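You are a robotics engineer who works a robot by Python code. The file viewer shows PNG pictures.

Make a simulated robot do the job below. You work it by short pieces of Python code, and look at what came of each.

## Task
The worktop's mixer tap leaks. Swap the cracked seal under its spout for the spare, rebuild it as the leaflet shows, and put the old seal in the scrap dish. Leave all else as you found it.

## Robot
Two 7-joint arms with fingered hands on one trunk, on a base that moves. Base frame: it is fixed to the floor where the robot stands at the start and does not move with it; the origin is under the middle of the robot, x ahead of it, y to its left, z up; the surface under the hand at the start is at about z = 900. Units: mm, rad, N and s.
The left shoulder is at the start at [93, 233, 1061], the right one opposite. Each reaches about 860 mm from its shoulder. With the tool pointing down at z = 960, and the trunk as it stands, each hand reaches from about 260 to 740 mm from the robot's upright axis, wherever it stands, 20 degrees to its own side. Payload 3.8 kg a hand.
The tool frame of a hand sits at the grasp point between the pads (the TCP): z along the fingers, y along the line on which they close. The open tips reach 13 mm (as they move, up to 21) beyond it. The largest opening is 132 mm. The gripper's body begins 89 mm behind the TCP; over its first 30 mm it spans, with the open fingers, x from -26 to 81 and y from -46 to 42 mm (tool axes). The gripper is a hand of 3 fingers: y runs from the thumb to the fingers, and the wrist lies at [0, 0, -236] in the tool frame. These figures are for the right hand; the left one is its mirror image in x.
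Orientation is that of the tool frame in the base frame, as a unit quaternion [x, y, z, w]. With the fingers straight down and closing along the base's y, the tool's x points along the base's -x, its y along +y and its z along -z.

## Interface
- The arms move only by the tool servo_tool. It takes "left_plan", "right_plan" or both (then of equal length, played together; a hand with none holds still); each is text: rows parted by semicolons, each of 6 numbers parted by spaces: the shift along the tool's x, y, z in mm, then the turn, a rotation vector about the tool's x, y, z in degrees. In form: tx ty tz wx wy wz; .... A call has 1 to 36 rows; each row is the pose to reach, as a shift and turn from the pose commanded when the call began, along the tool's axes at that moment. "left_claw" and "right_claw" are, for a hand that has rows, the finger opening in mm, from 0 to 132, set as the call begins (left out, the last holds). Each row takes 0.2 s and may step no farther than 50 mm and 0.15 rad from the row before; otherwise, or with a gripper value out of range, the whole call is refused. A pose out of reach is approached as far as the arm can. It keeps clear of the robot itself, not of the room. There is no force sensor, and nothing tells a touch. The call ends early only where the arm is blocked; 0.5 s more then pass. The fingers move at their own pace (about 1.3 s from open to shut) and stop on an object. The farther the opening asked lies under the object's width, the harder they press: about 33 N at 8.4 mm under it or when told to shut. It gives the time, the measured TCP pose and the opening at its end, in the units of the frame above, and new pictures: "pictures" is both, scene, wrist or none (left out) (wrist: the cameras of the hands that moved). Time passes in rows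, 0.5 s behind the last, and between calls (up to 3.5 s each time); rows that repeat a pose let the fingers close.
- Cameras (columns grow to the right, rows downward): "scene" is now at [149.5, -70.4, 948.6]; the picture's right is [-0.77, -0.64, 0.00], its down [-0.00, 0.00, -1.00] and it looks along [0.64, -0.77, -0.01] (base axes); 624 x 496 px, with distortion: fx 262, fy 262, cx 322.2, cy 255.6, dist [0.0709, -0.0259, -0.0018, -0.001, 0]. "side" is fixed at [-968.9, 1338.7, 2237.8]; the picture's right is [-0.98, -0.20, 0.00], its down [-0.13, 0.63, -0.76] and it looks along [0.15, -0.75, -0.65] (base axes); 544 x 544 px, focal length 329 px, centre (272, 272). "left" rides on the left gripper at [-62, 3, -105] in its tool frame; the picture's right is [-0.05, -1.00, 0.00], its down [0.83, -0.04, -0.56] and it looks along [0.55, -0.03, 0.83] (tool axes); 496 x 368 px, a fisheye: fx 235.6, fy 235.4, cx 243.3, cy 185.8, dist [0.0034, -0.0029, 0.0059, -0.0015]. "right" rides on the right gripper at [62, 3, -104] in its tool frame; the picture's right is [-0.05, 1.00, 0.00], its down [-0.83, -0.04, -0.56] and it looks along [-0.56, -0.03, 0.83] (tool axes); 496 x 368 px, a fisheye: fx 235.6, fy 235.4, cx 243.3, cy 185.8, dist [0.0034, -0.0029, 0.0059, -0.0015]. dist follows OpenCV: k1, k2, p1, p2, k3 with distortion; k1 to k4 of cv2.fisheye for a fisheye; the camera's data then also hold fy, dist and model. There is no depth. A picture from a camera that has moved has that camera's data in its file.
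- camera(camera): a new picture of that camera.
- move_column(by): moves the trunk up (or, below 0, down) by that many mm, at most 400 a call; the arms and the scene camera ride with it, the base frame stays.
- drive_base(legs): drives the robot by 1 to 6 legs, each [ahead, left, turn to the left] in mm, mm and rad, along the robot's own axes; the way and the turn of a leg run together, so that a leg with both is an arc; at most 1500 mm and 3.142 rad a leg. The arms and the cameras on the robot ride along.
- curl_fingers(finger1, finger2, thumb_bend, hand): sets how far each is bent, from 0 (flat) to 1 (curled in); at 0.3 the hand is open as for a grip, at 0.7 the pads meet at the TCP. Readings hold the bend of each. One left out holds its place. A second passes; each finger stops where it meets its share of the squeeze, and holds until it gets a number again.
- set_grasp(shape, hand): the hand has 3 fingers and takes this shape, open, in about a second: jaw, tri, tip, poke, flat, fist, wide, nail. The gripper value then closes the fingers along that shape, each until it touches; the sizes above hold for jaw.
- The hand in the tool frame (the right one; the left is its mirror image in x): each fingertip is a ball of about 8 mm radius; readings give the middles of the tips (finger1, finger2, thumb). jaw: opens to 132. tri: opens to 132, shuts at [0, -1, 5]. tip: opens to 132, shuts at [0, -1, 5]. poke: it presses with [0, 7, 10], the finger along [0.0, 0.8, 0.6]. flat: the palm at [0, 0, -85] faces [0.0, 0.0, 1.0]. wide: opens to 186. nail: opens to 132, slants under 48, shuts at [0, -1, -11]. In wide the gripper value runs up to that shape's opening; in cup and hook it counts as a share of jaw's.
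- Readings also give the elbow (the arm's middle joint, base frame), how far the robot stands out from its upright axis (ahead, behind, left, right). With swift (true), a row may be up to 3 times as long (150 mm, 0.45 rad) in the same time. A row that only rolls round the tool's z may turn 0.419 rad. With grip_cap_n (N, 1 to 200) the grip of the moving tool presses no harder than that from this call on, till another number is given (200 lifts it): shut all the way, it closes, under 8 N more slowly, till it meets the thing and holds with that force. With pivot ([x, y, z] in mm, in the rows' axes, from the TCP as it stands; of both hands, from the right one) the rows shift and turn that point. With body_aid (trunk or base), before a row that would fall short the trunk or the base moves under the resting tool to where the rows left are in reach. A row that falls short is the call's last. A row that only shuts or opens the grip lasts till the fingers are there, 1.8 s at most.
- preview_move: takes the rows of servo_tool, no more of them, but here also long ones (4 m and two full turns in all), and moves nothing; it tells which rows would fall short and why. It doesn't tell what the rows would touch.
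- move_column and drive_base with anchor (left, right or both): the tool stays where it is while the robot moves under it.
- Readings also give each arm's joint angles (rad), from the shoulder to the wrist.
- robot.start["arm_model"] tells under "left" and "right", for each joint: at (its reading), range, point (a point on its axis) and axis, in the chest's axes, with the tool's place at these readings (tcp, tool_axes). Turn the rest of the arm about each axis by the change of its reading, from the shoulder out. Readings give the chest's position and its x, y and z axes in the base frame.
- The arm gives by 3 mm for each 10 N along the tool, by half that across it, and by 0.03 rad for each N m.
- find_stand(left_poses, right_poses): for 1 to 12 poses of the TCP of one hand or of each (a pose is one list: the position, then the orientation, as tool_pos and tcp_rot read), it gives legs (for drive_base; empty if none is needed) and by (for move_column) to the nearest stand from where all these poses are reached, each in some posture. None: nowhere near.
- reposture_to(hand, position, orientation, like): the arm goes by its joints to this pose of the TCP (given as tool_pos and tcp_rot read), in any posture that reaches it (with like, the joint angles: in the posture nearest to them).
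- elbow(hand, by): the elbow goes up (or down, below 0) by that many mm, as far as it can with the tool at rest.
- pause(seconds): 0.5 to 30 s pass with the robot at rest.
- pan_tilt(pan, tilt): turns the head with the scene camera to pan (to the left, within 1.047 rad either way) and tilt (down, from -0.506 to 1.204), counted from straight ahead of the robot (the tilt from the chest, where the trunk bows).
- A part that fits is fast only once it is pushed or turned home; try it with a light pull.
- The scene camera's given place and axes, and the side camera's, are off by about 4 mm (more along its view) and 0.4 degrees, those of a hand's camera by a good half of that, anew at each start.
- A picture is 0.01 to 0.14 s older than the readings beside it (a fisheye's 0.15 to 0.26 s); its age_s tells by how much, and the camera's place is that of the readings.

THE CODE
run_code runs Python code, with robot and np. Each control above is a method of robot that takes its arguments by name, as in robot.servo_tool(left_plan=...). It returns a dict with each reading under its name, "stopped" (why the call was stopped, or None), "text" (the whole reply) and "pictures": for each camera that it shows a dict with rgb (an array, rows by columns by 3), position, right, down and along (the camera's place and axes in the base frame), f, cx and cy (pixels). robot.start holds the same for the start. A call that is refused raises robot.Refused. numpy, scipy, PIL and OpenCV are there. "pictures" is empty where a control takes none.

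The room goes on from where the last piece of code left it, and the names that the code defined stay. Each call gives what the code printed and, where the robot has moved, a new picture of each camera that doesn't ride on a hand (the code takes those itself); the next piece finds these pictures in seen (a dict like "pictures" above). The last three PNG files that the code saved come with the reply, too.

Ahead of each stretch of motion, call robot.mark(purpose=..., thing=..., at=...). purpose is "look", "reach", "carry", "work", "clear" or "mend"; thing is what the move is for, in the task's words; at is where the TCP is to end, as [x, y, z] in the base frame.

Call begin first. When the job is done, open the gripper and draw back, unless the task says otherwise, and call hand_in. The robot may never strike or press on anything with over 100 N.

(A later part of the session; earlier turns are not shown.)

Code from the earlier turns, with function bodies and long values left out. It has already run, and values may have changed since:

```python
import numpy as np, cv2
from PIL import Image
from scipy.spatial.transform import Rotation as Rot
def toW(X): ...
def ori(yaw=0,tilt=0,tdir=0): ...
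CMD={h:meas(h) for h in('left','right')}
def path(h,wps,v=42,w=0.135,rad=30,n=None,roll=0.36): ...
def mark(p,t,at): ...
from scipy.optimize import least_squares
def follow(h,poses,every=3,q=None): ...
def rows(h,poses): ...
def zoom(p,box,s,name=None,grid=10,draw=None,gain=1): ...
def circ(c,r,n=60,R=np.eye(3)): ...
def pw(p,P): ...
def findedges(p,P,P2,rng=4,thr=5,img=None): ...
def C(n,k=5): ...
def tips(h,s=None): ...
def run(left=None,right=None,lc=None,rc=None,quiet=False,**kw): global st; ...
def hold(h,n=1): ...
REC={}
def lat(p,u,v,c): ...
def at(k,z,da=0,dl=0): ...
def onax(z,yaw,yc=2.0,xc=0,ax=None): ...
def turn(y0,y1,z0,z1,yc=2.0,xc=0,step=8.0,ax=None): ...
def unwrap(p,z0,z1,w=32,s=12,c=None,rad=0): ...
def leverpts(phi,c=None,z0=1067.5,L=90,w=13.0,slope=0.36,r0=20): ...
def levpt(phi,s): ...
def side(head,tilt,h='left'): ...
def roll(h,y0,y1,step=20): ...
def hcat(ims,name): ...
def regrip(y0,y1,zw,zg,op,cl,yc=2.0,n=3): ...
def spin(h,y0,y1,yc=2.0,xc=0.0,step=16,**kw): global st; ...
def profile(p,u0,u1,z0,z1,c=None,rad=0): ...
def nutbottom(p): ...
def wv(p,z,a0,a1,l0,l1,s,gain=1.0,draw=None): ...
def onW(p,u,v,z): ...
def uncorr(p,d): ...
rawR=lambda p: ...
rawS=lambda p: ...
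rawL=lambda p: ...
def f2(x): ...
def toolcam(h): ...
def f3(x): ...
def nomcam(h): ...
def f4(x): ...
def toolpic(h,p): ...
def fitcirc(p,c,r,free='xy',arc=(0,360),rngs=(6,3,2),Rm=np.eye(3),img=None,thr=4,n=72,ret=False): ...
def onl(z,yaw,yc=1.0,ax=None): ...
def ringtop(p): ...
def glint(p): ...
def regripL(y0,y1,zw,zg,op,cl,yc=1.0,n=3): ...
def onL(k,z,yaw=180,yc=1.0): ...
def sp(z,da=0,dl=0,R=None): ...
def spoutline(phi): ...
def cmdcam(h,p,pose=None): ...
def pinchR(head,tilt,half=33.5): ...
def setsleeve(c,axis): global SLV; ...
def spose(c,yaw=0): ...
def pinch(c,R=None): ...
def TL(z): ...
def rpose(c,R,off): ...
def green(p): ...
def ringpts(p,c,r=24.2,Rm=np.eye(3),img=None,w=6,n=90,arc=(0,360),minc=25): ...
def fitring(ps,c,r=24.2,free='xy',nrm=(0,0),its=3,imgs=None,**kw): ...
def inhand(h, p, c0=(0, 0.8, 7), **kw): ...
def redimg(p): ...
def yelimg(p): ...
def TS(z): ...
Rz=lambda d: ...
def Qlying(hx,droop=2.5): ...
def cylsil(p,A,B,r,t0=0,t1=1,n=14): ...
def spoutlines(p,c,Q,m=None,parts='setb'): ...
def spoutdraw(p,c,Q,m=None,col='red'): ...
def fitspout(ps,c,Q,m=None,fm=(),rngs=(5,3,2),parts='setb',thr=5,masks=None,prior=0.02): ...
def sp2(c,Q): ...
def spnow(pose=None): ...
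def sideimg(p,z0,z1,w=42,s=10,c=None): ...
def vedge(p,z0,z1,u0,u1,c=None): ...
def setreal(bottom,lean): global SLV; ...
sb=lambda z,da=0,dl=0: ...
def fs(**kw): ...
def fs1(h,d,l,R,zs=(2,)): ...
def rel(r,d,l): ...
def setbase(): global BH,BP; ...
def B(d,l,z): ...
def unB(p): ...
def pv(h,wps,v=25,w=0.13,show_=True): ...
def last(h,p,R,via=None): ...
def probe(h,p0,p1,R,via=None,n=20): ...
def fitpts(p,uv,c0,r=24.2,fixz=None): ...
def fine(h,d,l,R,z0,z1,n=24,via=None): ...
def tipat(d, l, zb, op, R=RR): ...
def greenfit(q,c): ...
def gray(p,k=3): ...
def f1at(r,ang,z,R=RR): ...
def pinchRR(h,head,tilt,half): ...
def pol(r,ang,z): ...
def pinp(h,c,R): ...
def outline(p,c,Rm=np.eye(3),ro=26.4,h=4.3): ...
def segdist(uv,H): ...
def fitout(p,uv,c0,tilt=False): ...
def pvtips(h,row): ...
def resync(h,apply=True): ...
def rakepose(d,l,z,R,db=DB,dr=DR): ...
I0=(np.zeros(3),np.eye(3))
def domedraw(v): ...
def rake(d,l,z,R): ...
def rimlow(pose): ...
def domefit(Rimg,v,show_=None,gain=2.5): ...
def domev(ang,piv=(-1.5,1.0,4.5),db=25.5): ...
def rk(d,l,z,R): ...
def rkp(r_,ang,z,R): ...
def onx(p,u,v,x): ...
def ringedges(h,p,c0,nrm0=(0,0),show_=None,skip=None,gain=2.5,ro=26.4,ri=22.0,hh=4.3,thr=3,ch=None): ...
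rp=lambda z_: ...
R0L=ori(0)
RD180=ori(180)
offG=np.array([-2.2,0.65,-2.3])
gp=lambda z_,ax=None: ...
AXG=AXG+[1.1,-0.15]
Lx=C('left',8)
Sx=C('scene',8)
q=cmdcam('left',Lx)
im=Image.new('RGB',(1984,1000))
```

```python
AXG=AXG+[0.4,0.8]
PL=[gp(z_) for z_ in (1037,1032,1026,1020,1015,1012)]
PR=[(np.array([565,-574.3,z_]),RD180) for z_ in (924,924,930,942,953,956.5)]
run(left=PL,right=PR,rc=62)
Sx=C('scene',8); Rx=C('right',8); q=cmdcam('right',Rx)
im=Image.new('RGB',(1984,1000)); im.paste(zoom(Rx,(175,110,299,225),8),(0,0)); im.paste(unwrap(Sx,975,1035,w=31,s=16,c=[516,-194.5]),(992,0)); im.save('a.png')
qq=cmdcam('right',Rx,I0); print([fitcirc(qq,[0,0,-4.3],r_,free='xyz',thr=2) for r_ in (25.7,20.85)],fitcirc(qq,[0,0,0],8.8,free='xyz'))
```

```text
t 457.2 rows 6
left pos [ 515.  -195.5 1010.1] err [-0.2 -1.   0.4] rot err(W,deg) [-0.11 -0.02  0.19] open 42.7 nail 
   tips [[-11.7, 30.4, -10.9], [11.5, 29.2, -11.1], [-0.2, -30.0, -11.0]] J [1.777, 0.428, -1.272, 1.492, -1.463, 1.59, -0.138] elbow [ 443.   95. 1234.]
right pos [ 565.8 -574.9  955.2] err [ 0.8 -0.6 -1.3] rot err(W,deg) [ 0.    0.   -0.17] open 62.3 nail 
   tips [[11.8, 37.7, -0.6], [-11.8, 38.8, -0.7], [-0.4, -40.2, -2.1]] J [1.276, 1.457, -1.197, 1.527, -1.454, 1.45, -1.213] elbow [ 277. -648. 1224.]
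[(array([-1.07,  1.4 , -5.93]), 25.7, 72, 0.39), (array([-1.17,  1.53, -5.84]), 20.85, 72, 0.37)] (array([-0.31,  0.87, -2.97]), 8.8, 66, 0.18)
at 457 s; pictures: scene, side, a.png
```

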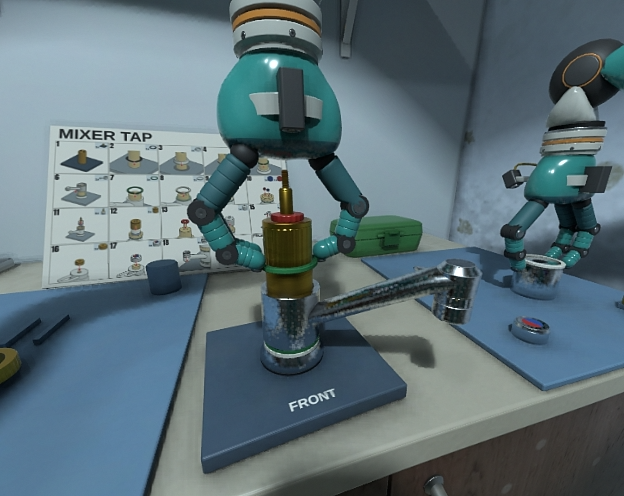

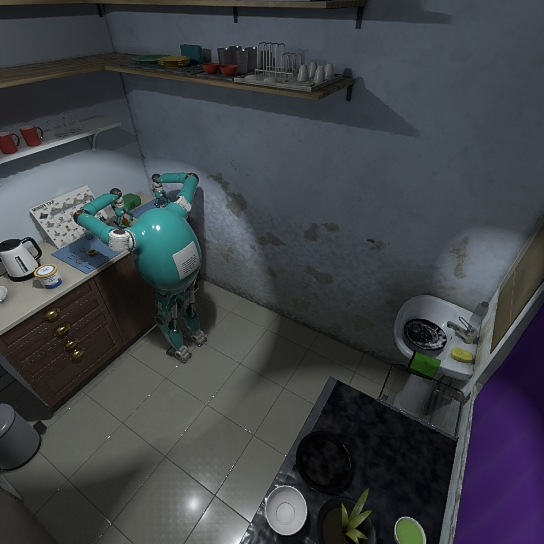

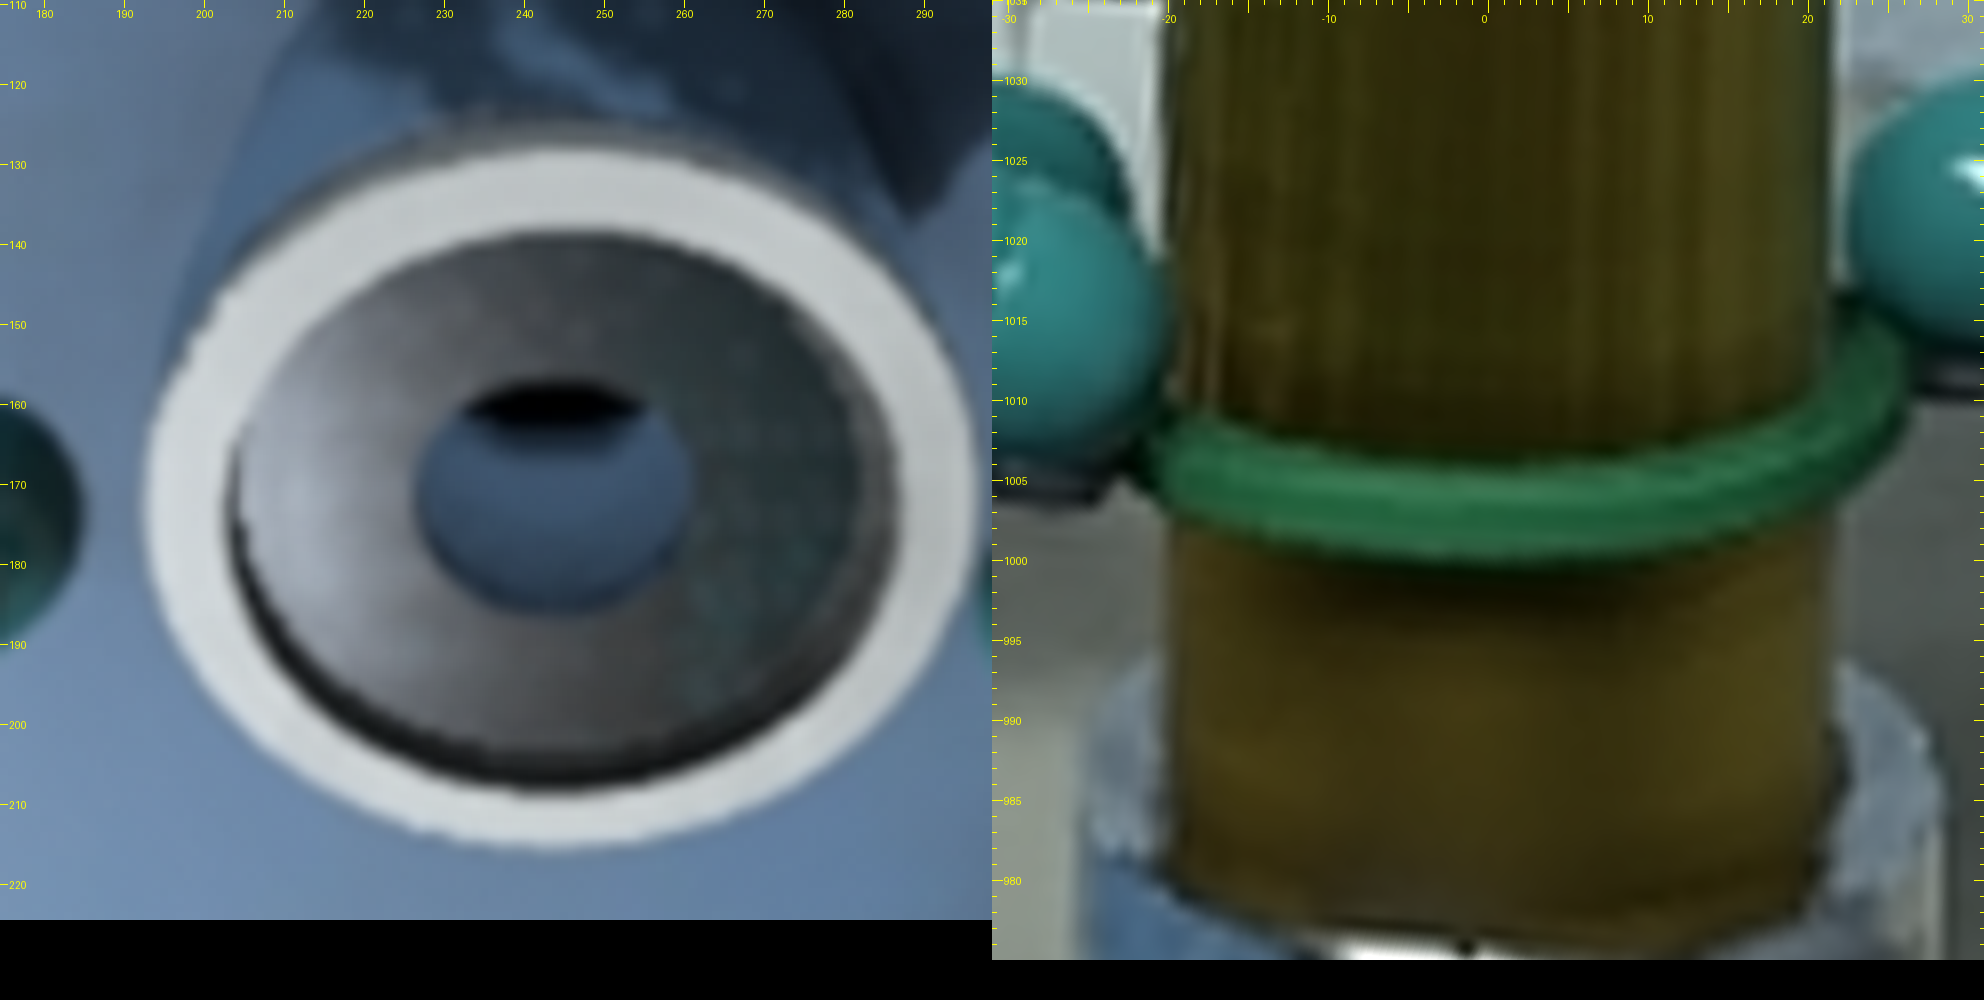

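```python
mark('clear','green ring',[500,-20,1090])
p0=CMD['left'][0]
tW_=np.array([565,-574.3,956.0])+RD180@[-1.0,0.8,0]
run(left=hold('left',2),right=[(tW_,RD180)]*2,lc=66,quiet=True)
Sx=C('scene',8); unwrap(Sx,965,1025,w=36,s=16,c=[516,-194.5]).save('a.png')
```

```text
at 458 s; pictures: scene, side, a.png
```

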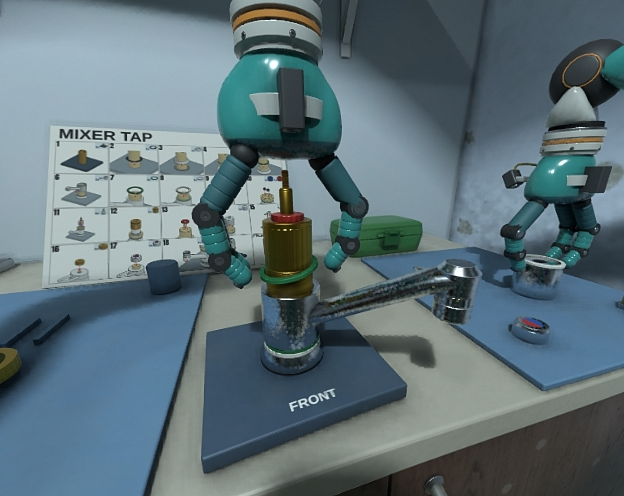

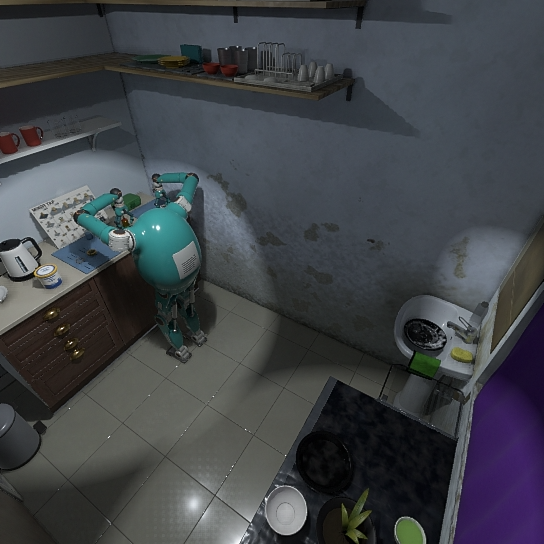

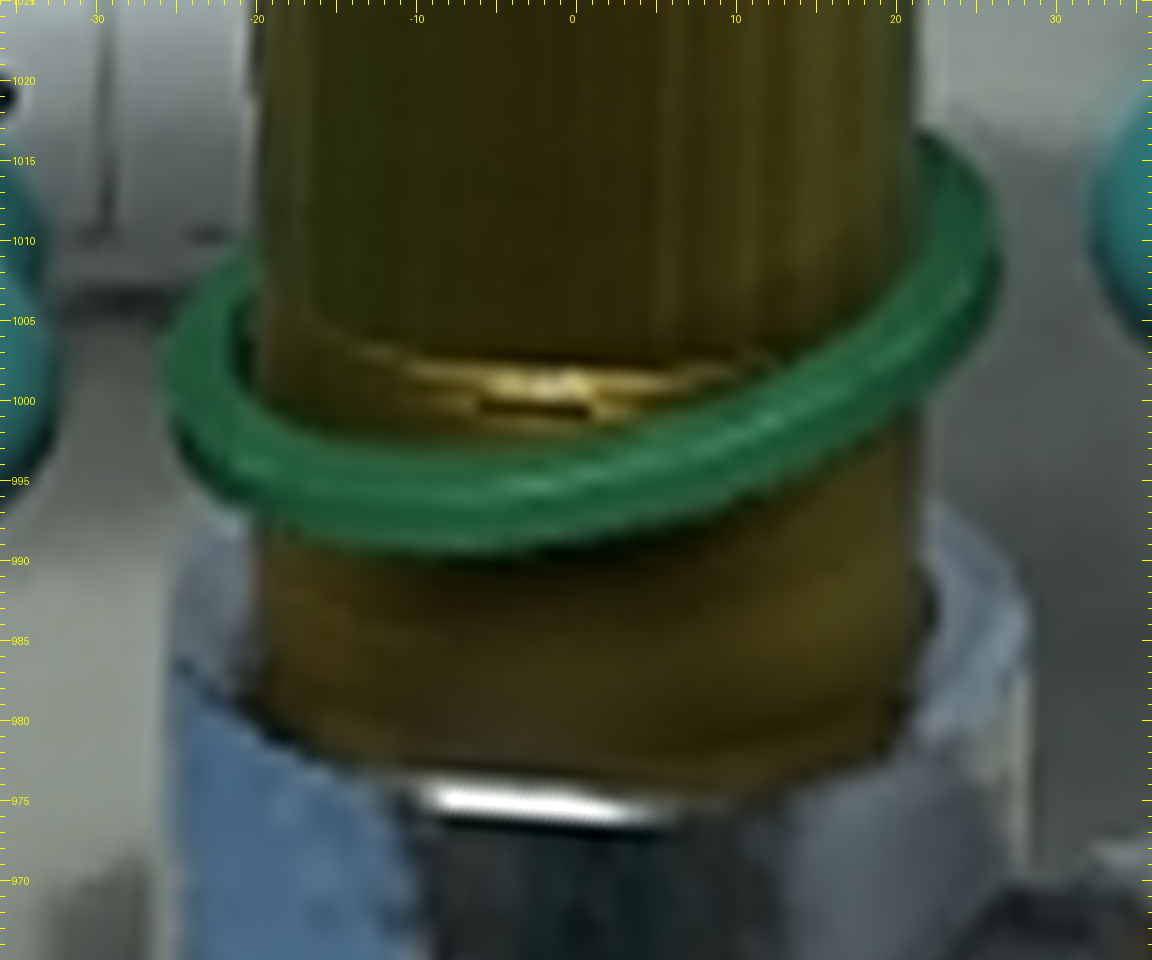

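```python
mark('work','green ring',CMD['left'][0])
st=robot.set_grasp(shape='jaw',hand='left')
st=robot.set_grasp(shape='jaw',hand='right')
pc=np.array([AXG[0]-0.2,AXG[1]+0.3,0])-R0L@[0,0.9,0]; print(pc,CMD['left'][0])
tW_=np.array([tW_[0],tW_[1],965.0])
Sx=C('scene',8); unwrap(Sx,965,1025,w=36,s=16,c=[516,-194.5]).save('a.png')
```

```text
[ 517.2  -194.45    0.  ] [ 515.2 -194.5 1009.7]
at 460 s; pictures: scene, side, a.png
```

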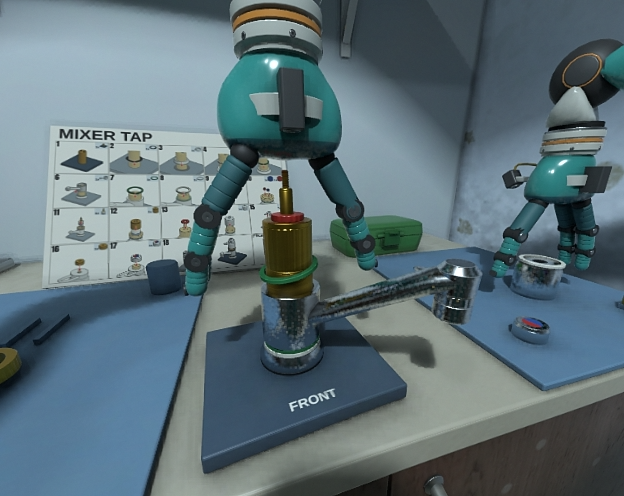

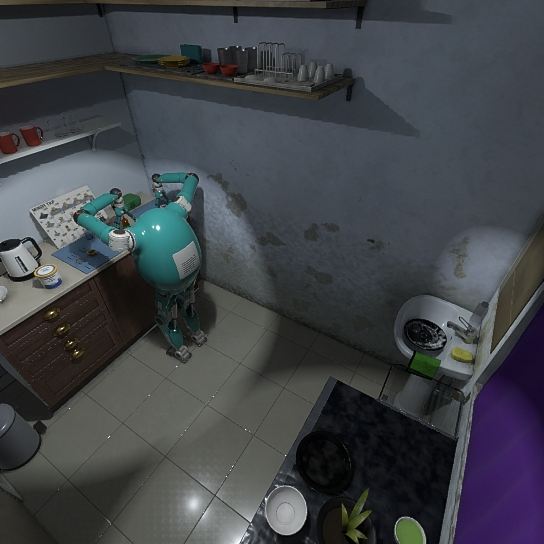

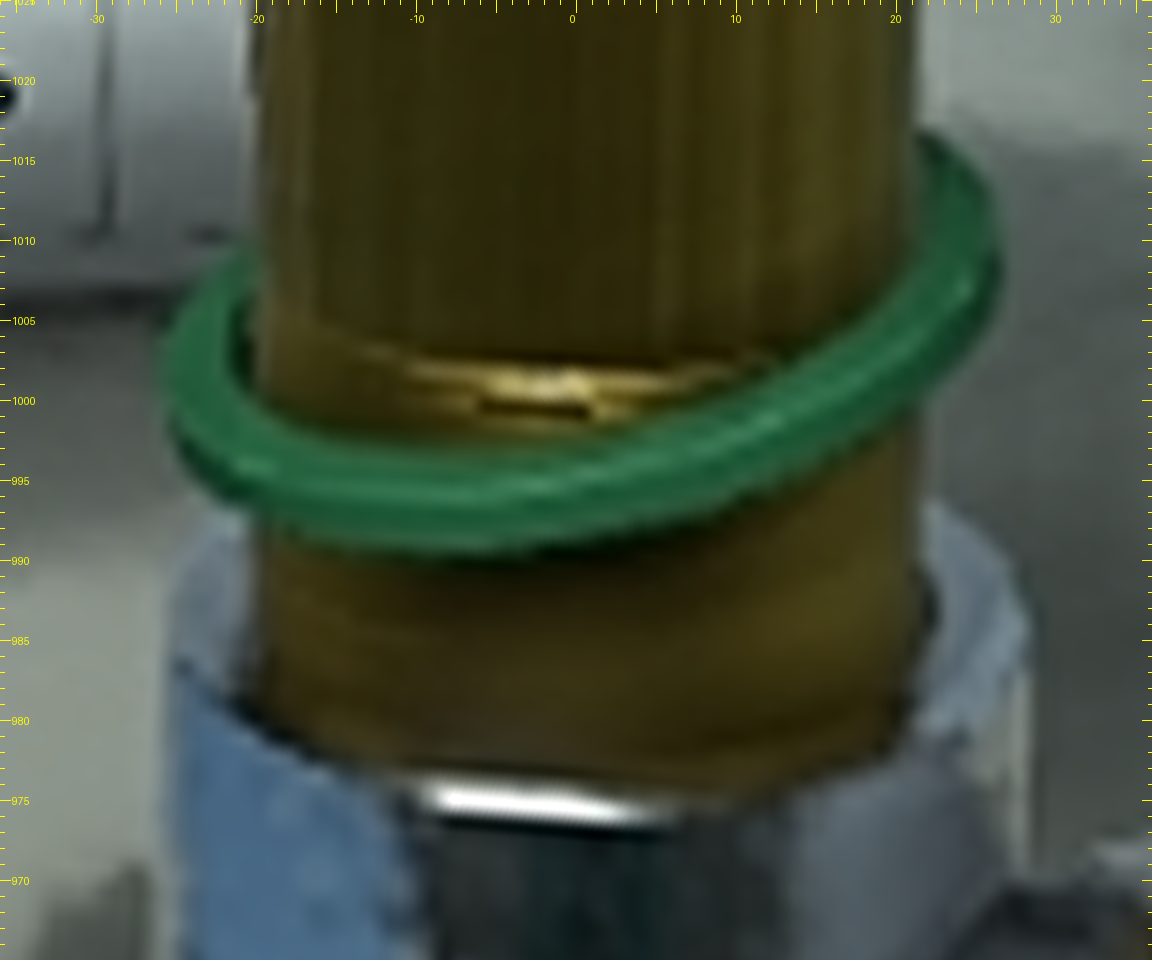

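```python
PL=[(pc+[0,0,z_],R0L) for z_ in (1018,1027,1029,1029,1027,1023,1020,1017,1014,1011.5,1009.5)]
PR=[(tW_+[0,0,z_],RD180) for z_ in (-4,0)]
run(left=PL,right=PR,lc=42,rc=58,grip_cap_n=10)
Sx=C('scene',8); Rx=C('right',8)
im=Image.new('RGB',(1984,1000)); im.paste(zoom(Rx,(175,110,299,225),8),(0,0)); im.paste(unwrap(Sx,965,1025,w=31,s=16,c=[516,-194.5]),(992,0)); im.save('a.png')
qq=cmdcam('right',Rx,I0); print([fitcirc(qq,[0,0.7,5],r_,free='xyz',thr=2) for r_ in (25.7,20.85)],fitcirc(qq,[0,0.7,8],8.8,free='xyz'))
```

```text
t 462.7 rows 11
left pos [ 515.8 -194.8 1009.8] err [-1.4 -0.3  0.3] rot err(W,deg) [-0.11 -0.02  0.3 ] open 43.4 jaw 
   tips [[-11.3, 27.4, 5.5], [12.4, 29.7, 5.1], [0.1, -31.0, 3.4]] J [1.775, 0.422, -1.274, 1.477, -1.464, 1.59, -0.148] elbow [ 443.   96. 1236.]
right pos [ 565.7 -574.2  964.2] err [ 1.7  0.9 -0.8] rot err(W,deg) [ 0.    0.   -0.17] open 58.1 jaw 
   tips [[12.0, 36.0, 4.5], [-11.9, 36.8, 5.4], [1.1, -38.0, 3.3]] J [1.316, 1.468, -1.236, 1.524, -1.435, 1.452, -1.218] elbow [ 275. -648. 1232.]
[(array([-1.08,  0.63,  3.26]), 25.7, 72, 0.3), (array([-1.06,  0.68,  3.22]), 20.85, 72, 0.31)] (array([-0.96, -0.05,  7.32]), 8.8, 65, 0.14)
at 463 s; pictures: scene, side, a.png
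```

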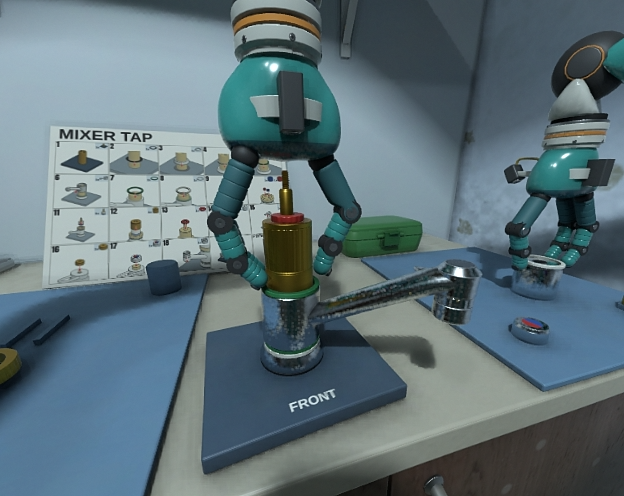

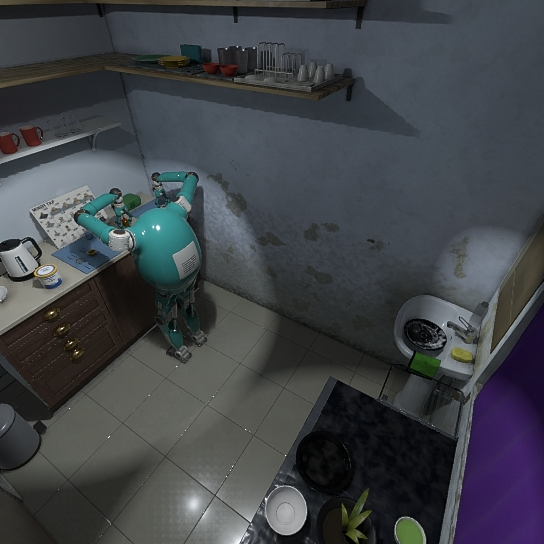

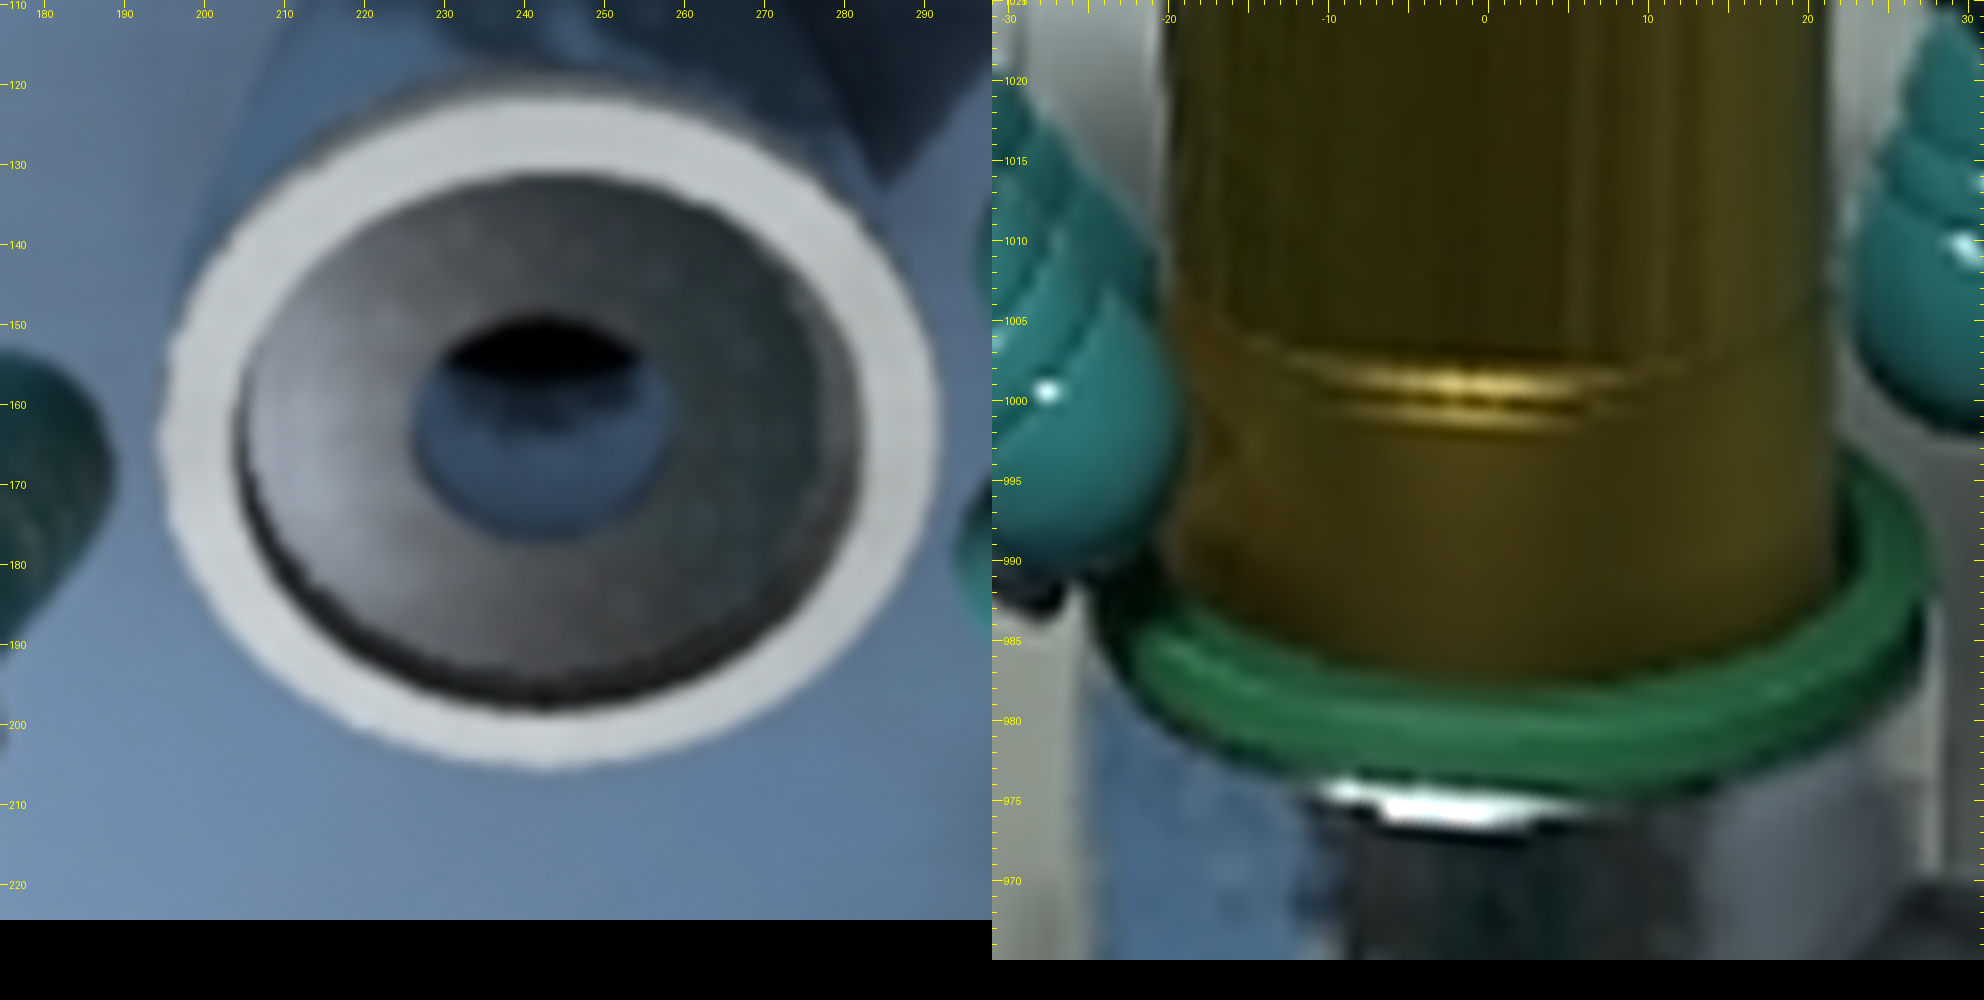

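```python
tW_=tW_+[-1.0,0,2.3]
mark('reach','white ring',tW_)
PL=path('left',[(pc+[0,0,1106],R0L)],v=34)
run(left=PL,right=[(tW_,RD180)],lc=76,quiet=True)
pN=REC['rnut_down']['cmd'][0]; RL170=ori(170)
PL=path('left',[(np.array([525,-90,1110.]),ori(40)),(np.array([560,50,1030.]),ori(130)),(pN+[0,0,50],RL170)],v=30,w=0.145,rad=40)
PR=hold('right',3)+[(tW_+[0,0,z_],RD180) for z_ in (3,10,20,32,42,46)]
r=robot.preview_move(left_plan=rows('left',PL)); print(len(PL),r['text']); follow('left',PL,every=4)
```

```text
22 every row is in reach
left fingertips at the last pose, as now bent (base frame): [[525.0, -160.0, 969.0], [546.0, -171.0, 969.0], [582.0, -85.0, 970.0]]
0 [ 1.91  0.47 -1.18  1.41 -1.34  1.73 -0.12] 0.0 [ 434.   98. 1290.]
4 [ 1.87  0.72 -1.21  1.6  -1.29  1.71  0.38] 0.0 [ 424.  177. 1294.]
8 [ 1.82  0.86 -1.26  1.69 -1.3   1.65  0.86] 0.0 [ 410.  224. 1289.]
12 [ 1.77  0.98 -1.32  1.73 -1.33  1.59  1.32] 0.0 [ 395.  261. 1280.]
16 [ 1.71  1.07 -1.39  1.74 -1.36  1.51  1.78] 0.0 [ 380.  289. 1270.]
20 [ 1.65  1.09 -1.45  1.73 -1.41  1.42  2.3 ] 0.0 [ 375.  300. 1254.]
21 [ 1.64  1.1  -1.46  1.73 -1.42  1.41  2.36] 0.0 [ 375.  301. 1252.]
at 464 s; pictures: scene, side
```

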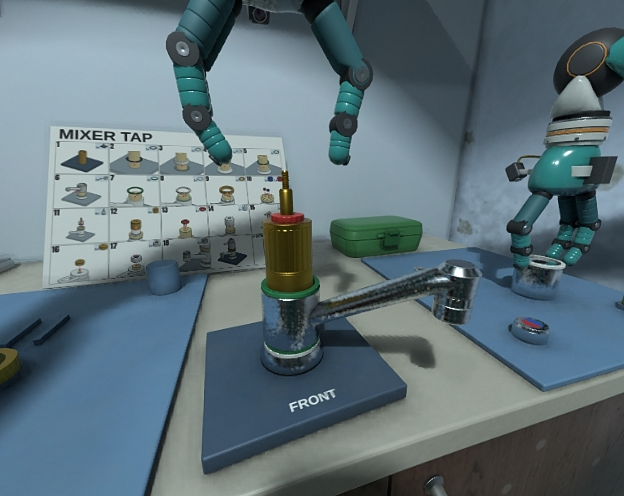

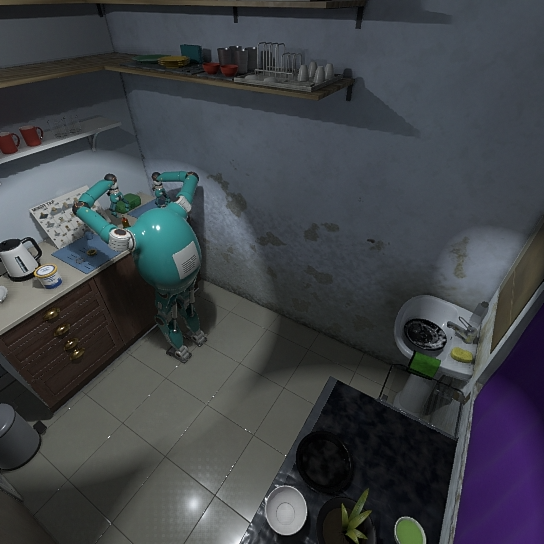

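```python
run(left=PL,right=PR,rc=41,grip_cap_n=8)
Rx=C('right',8); Lx=C('left',8); q=cmdcam('left',Lx)
im=Image.new('RGB',(1984,1000)); im.paste(zoom(Rx,(175,100,299,225),8),(0,0)); im.paste(zoom(q,(175,70,299,195),8,draw=[(circ([567,74,924.4],29),'red')]),(992,0)); im.save('a.png')
qq=cmdcam('right',Rx,I0); print([fitcirc(qq,[0,0.7,5.5],r_,free='xyz',thr=2) for r_ in (25.7,20.85)])
```

```text
t 468.7 rows 22
left pos [567.1  74.6 974.2] err [-0.4 -1.5  0.4] rot err(W,deg) [-0.11 -0.01 -0.04] open 74.5 jaw 
   tips [[-12.1, 45.7, 5.0], [12.5, 44.9, 4.5], [0.3, -47.1, 3.9]] J [1.658, 1.101, -1.468, 1.737, -1.408, 1.407, 2.358] elbow [ 373.  304. 1255.]
right pos [ 564.  -575.5 1013.6] err [ 1.  -0.4  0.3] rot err(W,deg) [ 0.    0.   -0.17] open 40.3 jaw 
   tips [[12.0, 29.5, 6.4], [-11.0, 29.0, 5.4], [0.1, -29.0, 4.3]] J [1.391, 1.496, -1.194, 1.52, -1.403, 1.562, -1.222] elbow [ 272. -649. 1245.]
[(array([-5.04,  1.07, 14.  ]), 25.7, 50, 0.28), (array([0.78, 2.75, 6.54]), 20.85, 61, 0.63)]
at 469 s; pictures: scene, side, a.png
```

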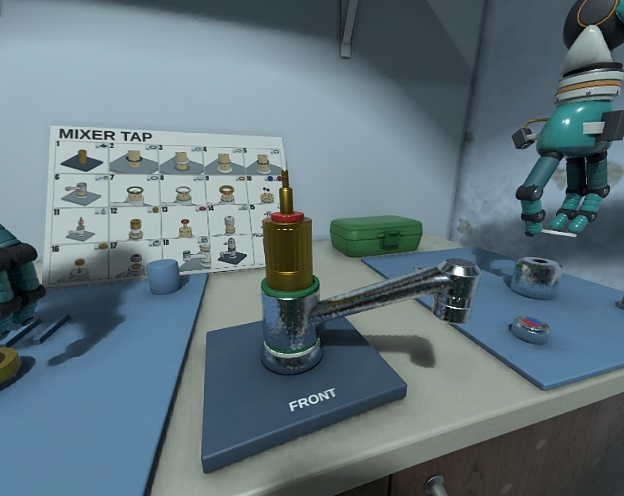

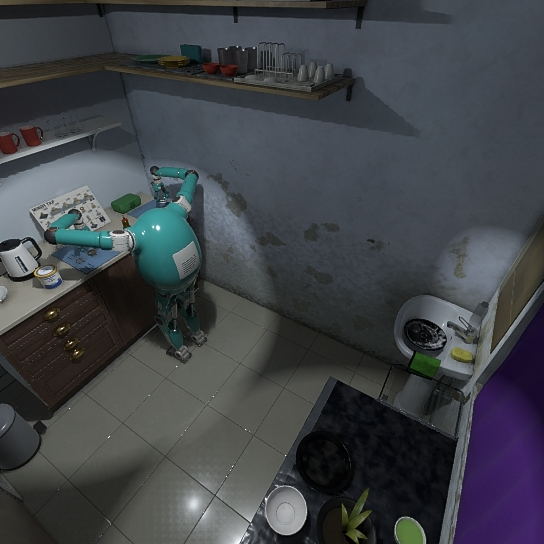

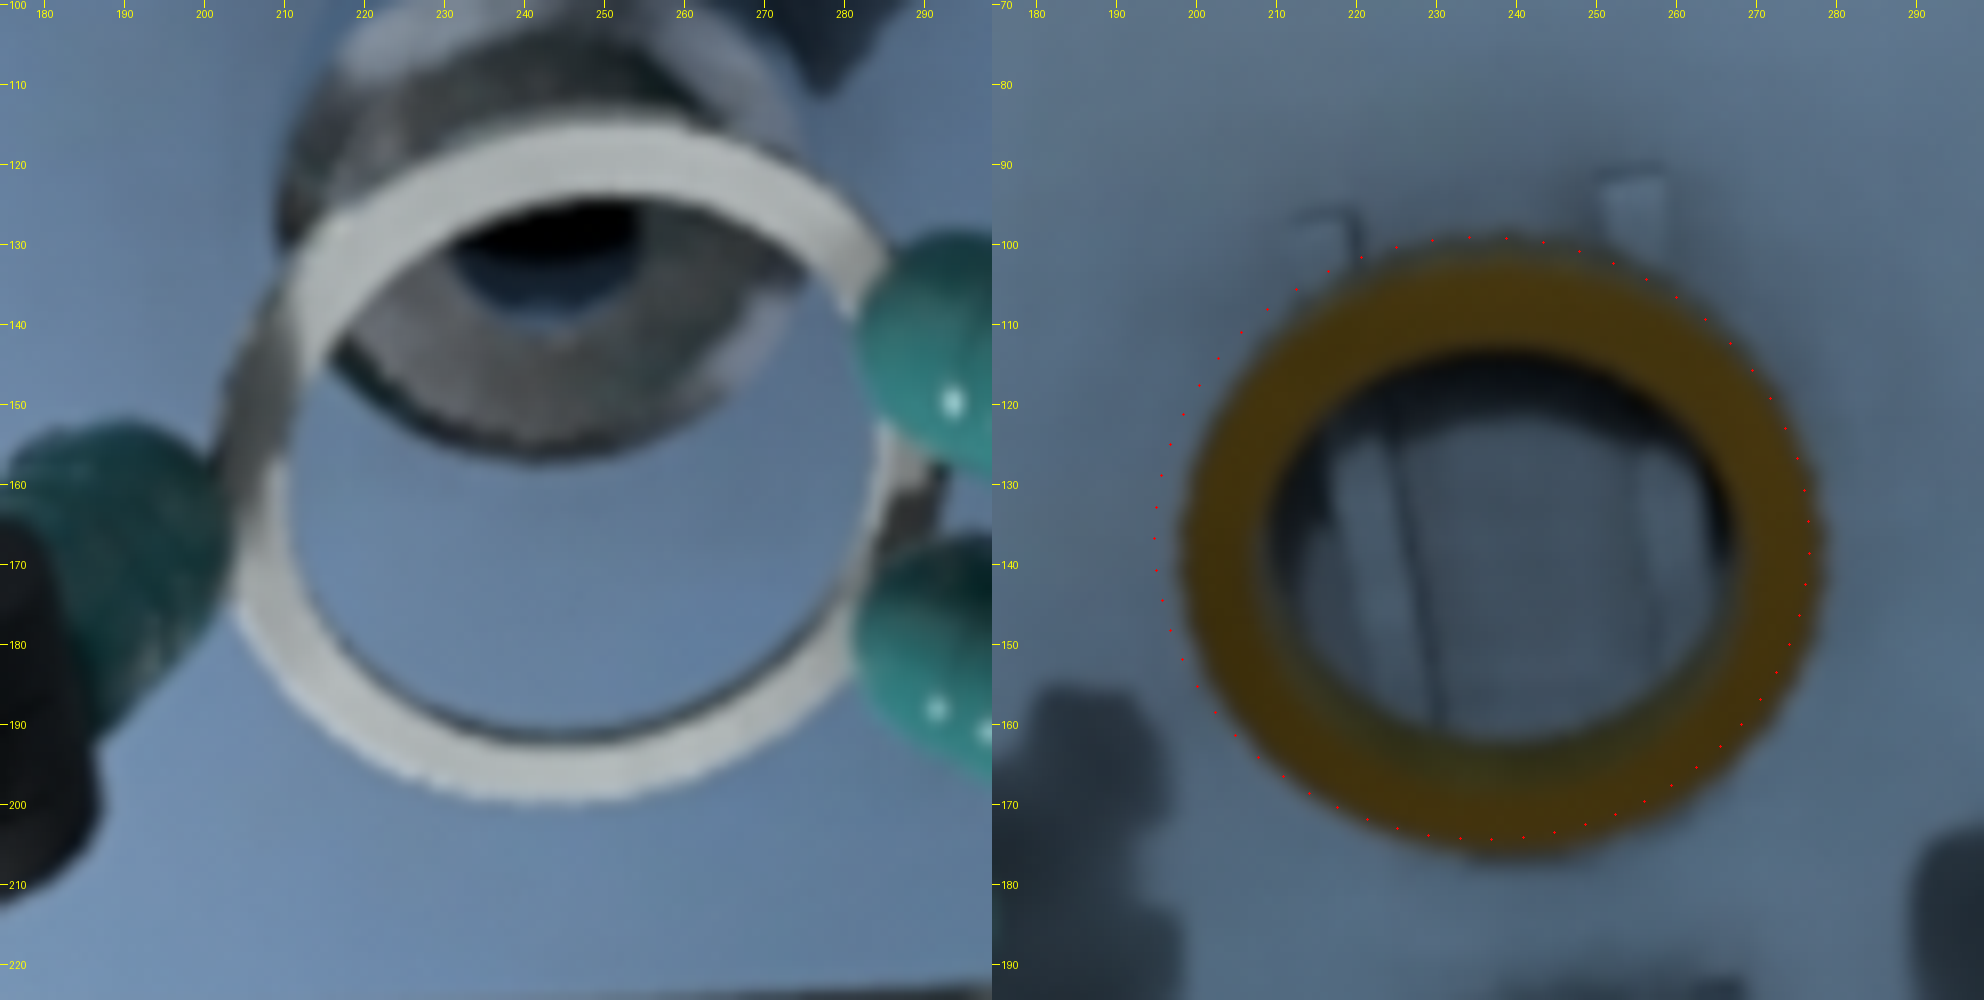

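```python
Sx=C('scene',10)
def facefit(h,p,c0,nrm0=(0,0),rs=(25.7,20.85),arcs=None,thr=3,show_=None,gain=1):
    """top face of a flat ring in the tool frame: outer and inner edge"""
    qq=cmdcam(h,p,I0); v=np.array([*c0,*nrm0],float); t=np.radians(np.arange(0,360,4))
    def pts(v,r_,tt):
        Q_=Rot.from_rotvec(np.radians([v[3],v[4],0])).as_matrix(); return v[:3]+np.stack([r_*np.cos(tt),r_*np.sin(tt),0*tt],-1)@Q_.T
    for rg in (7,4,2.5,2):
        E=[]
        for r_ in rs:
            uv,nn,ok=findedges(qq,pts(v,r_,t),pts(v,r_,t+.01),rg,thr,None)
            if r_==rs[0]: ok=ok&(np.abs(np.cos(t))>0.6)
            E.append((r_,t[ok],uv[ok],nn[ok]))
        s=least_squares(lambda v:np.concatenate([((pw(qq,pts(v,r_,tt))-e)*nn).sum(1) for r_,tt,e,nn in E]),v+1e-3,loss='cauchy',f_scale=.4,x_scale=1.0); v=s.x
    if show_: zoom(qq,(175,100,305,225),8,show_,gain=gain,draw=[(pts(v,r_,t),'red') for r_ in rs])
    return np.round(v,2),[len(e[1]) for e in E],round(float(np.median(abs(s.fun))),2)
print(facefit('right',Rx,(0,2.5,9),(8,8),show_='b.png'))
zoom(Sx,(505,185,615,300),10,'a.png')
```

```text
(array([ 1.66,  2.83,  7.27, 14.94,  6.61]), [44, 68], 0.59)
at 469 s; pictures: b.png, a.png
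```

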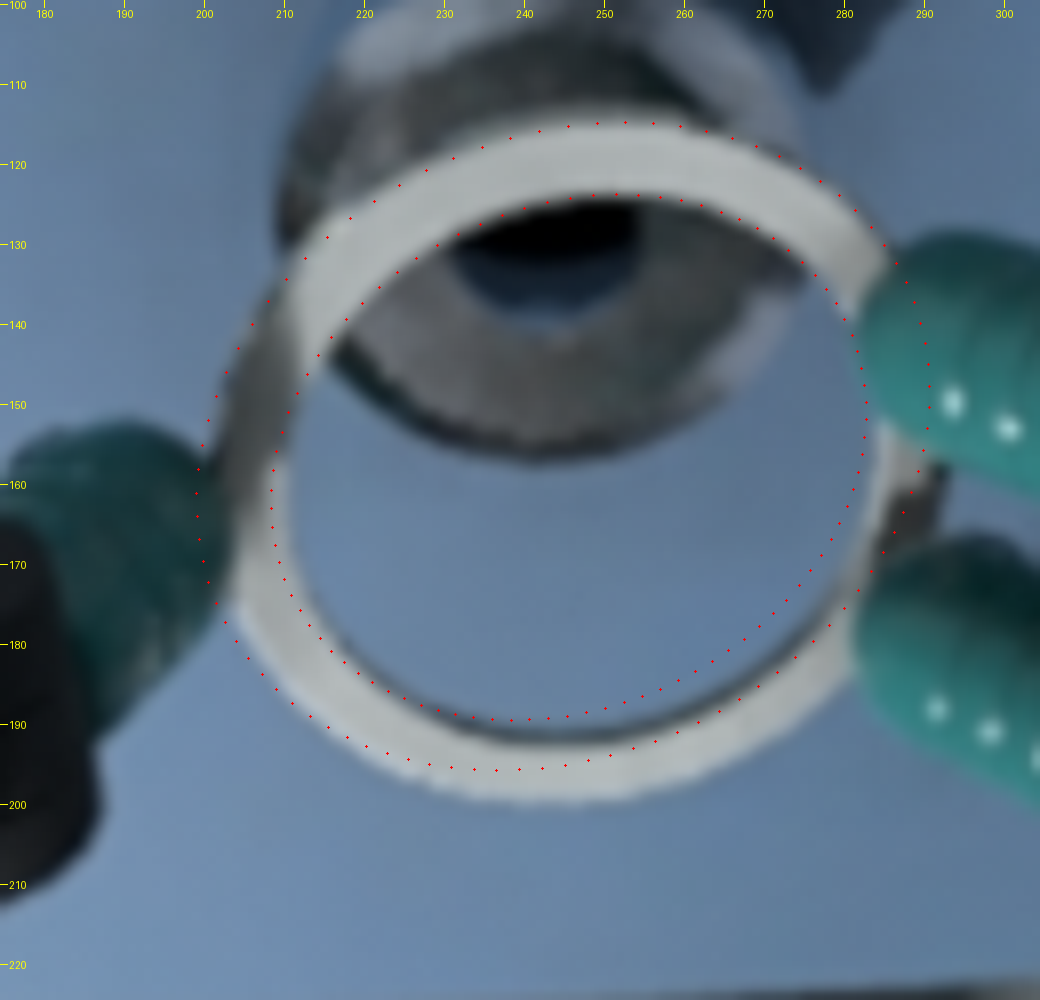

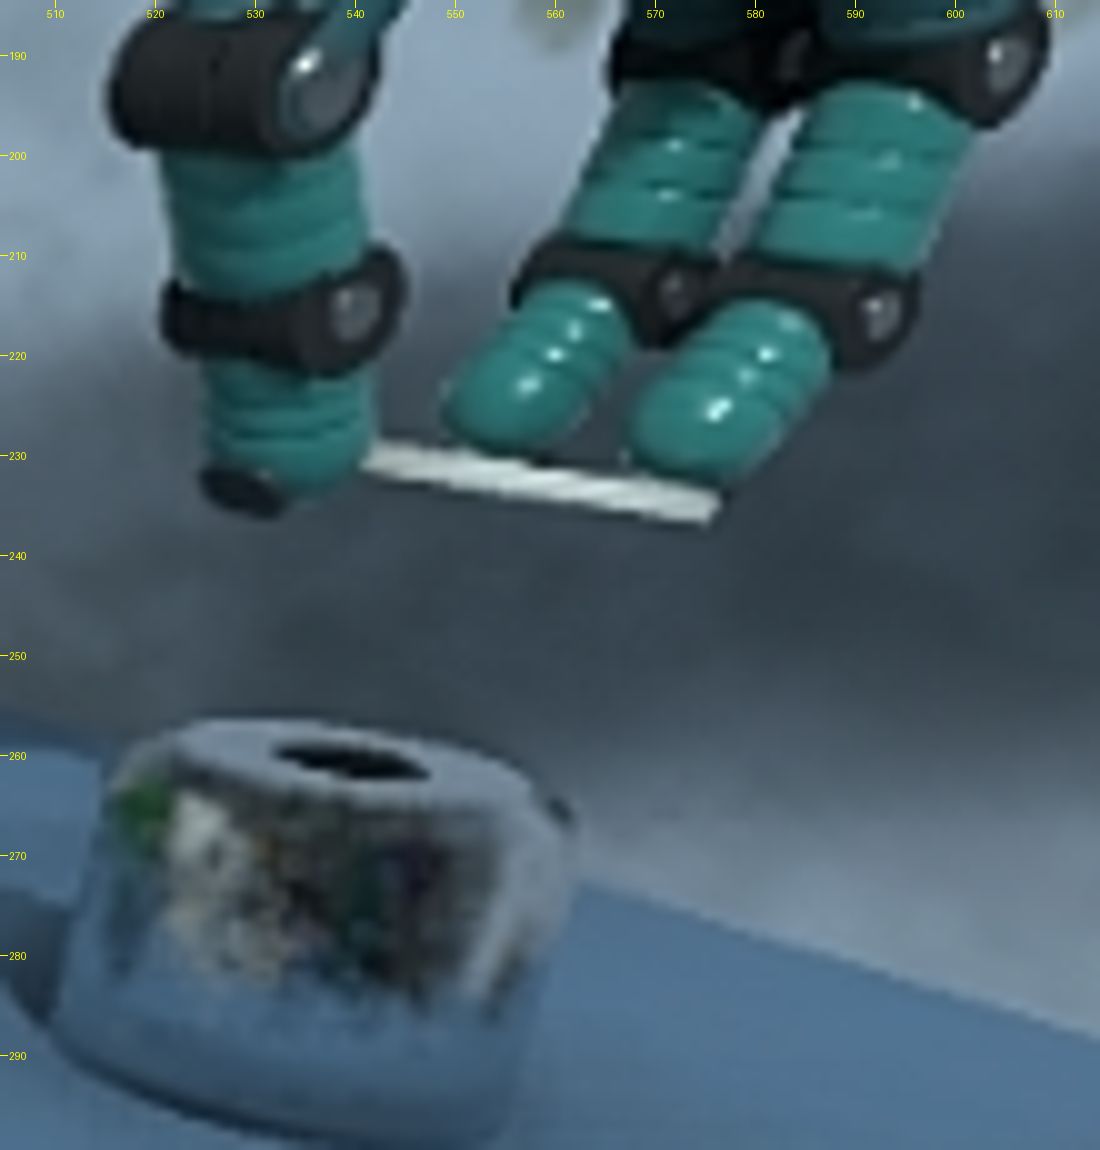

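```python
uo=np.array([(251,115),(230,118.7),(215,128),(270,119),(282,128),(243.5,199.8),(225,196),(210,184),(265,196),(278,187),(292.5,163)])
ui=np.array([(252,124),(235,127),(220,137),(270,128),(244,193),(225,188),(212,175),(208,160),(262,189),(276,179),(286,158)])
qq=cmdcam('right',Rx,I0)
def f(v):
    Q_=Rot.from_rotvec(np.radians([v[3],v[4],0])).as_matrix()
    return np.concatenate([np.sqrt(((u_[:,None]-pw(qq,circ(v[:3],r_,1440,Q_))[None])**2).sum(-1).min(1)) for u_,r_ in((uo,25.7),(ui,20.85))])
s=least_squares(f,[0,2.5,9,9,3],diff_step=1e-2); print(s.x.round(2),np.abs(s.fun).max().round(2))
print(facefit('right',Rx,s.x[:3],s.x[3:],show_='b.png'))
```

```text
[ 0.92  3.36  6.74  6.94 -0.25] 1.26
(array([ 0.67,  3.76,  7.24,  9.23, -1.05]), [53, 84], 0.17)
at 469 s; pictures: b.png
```

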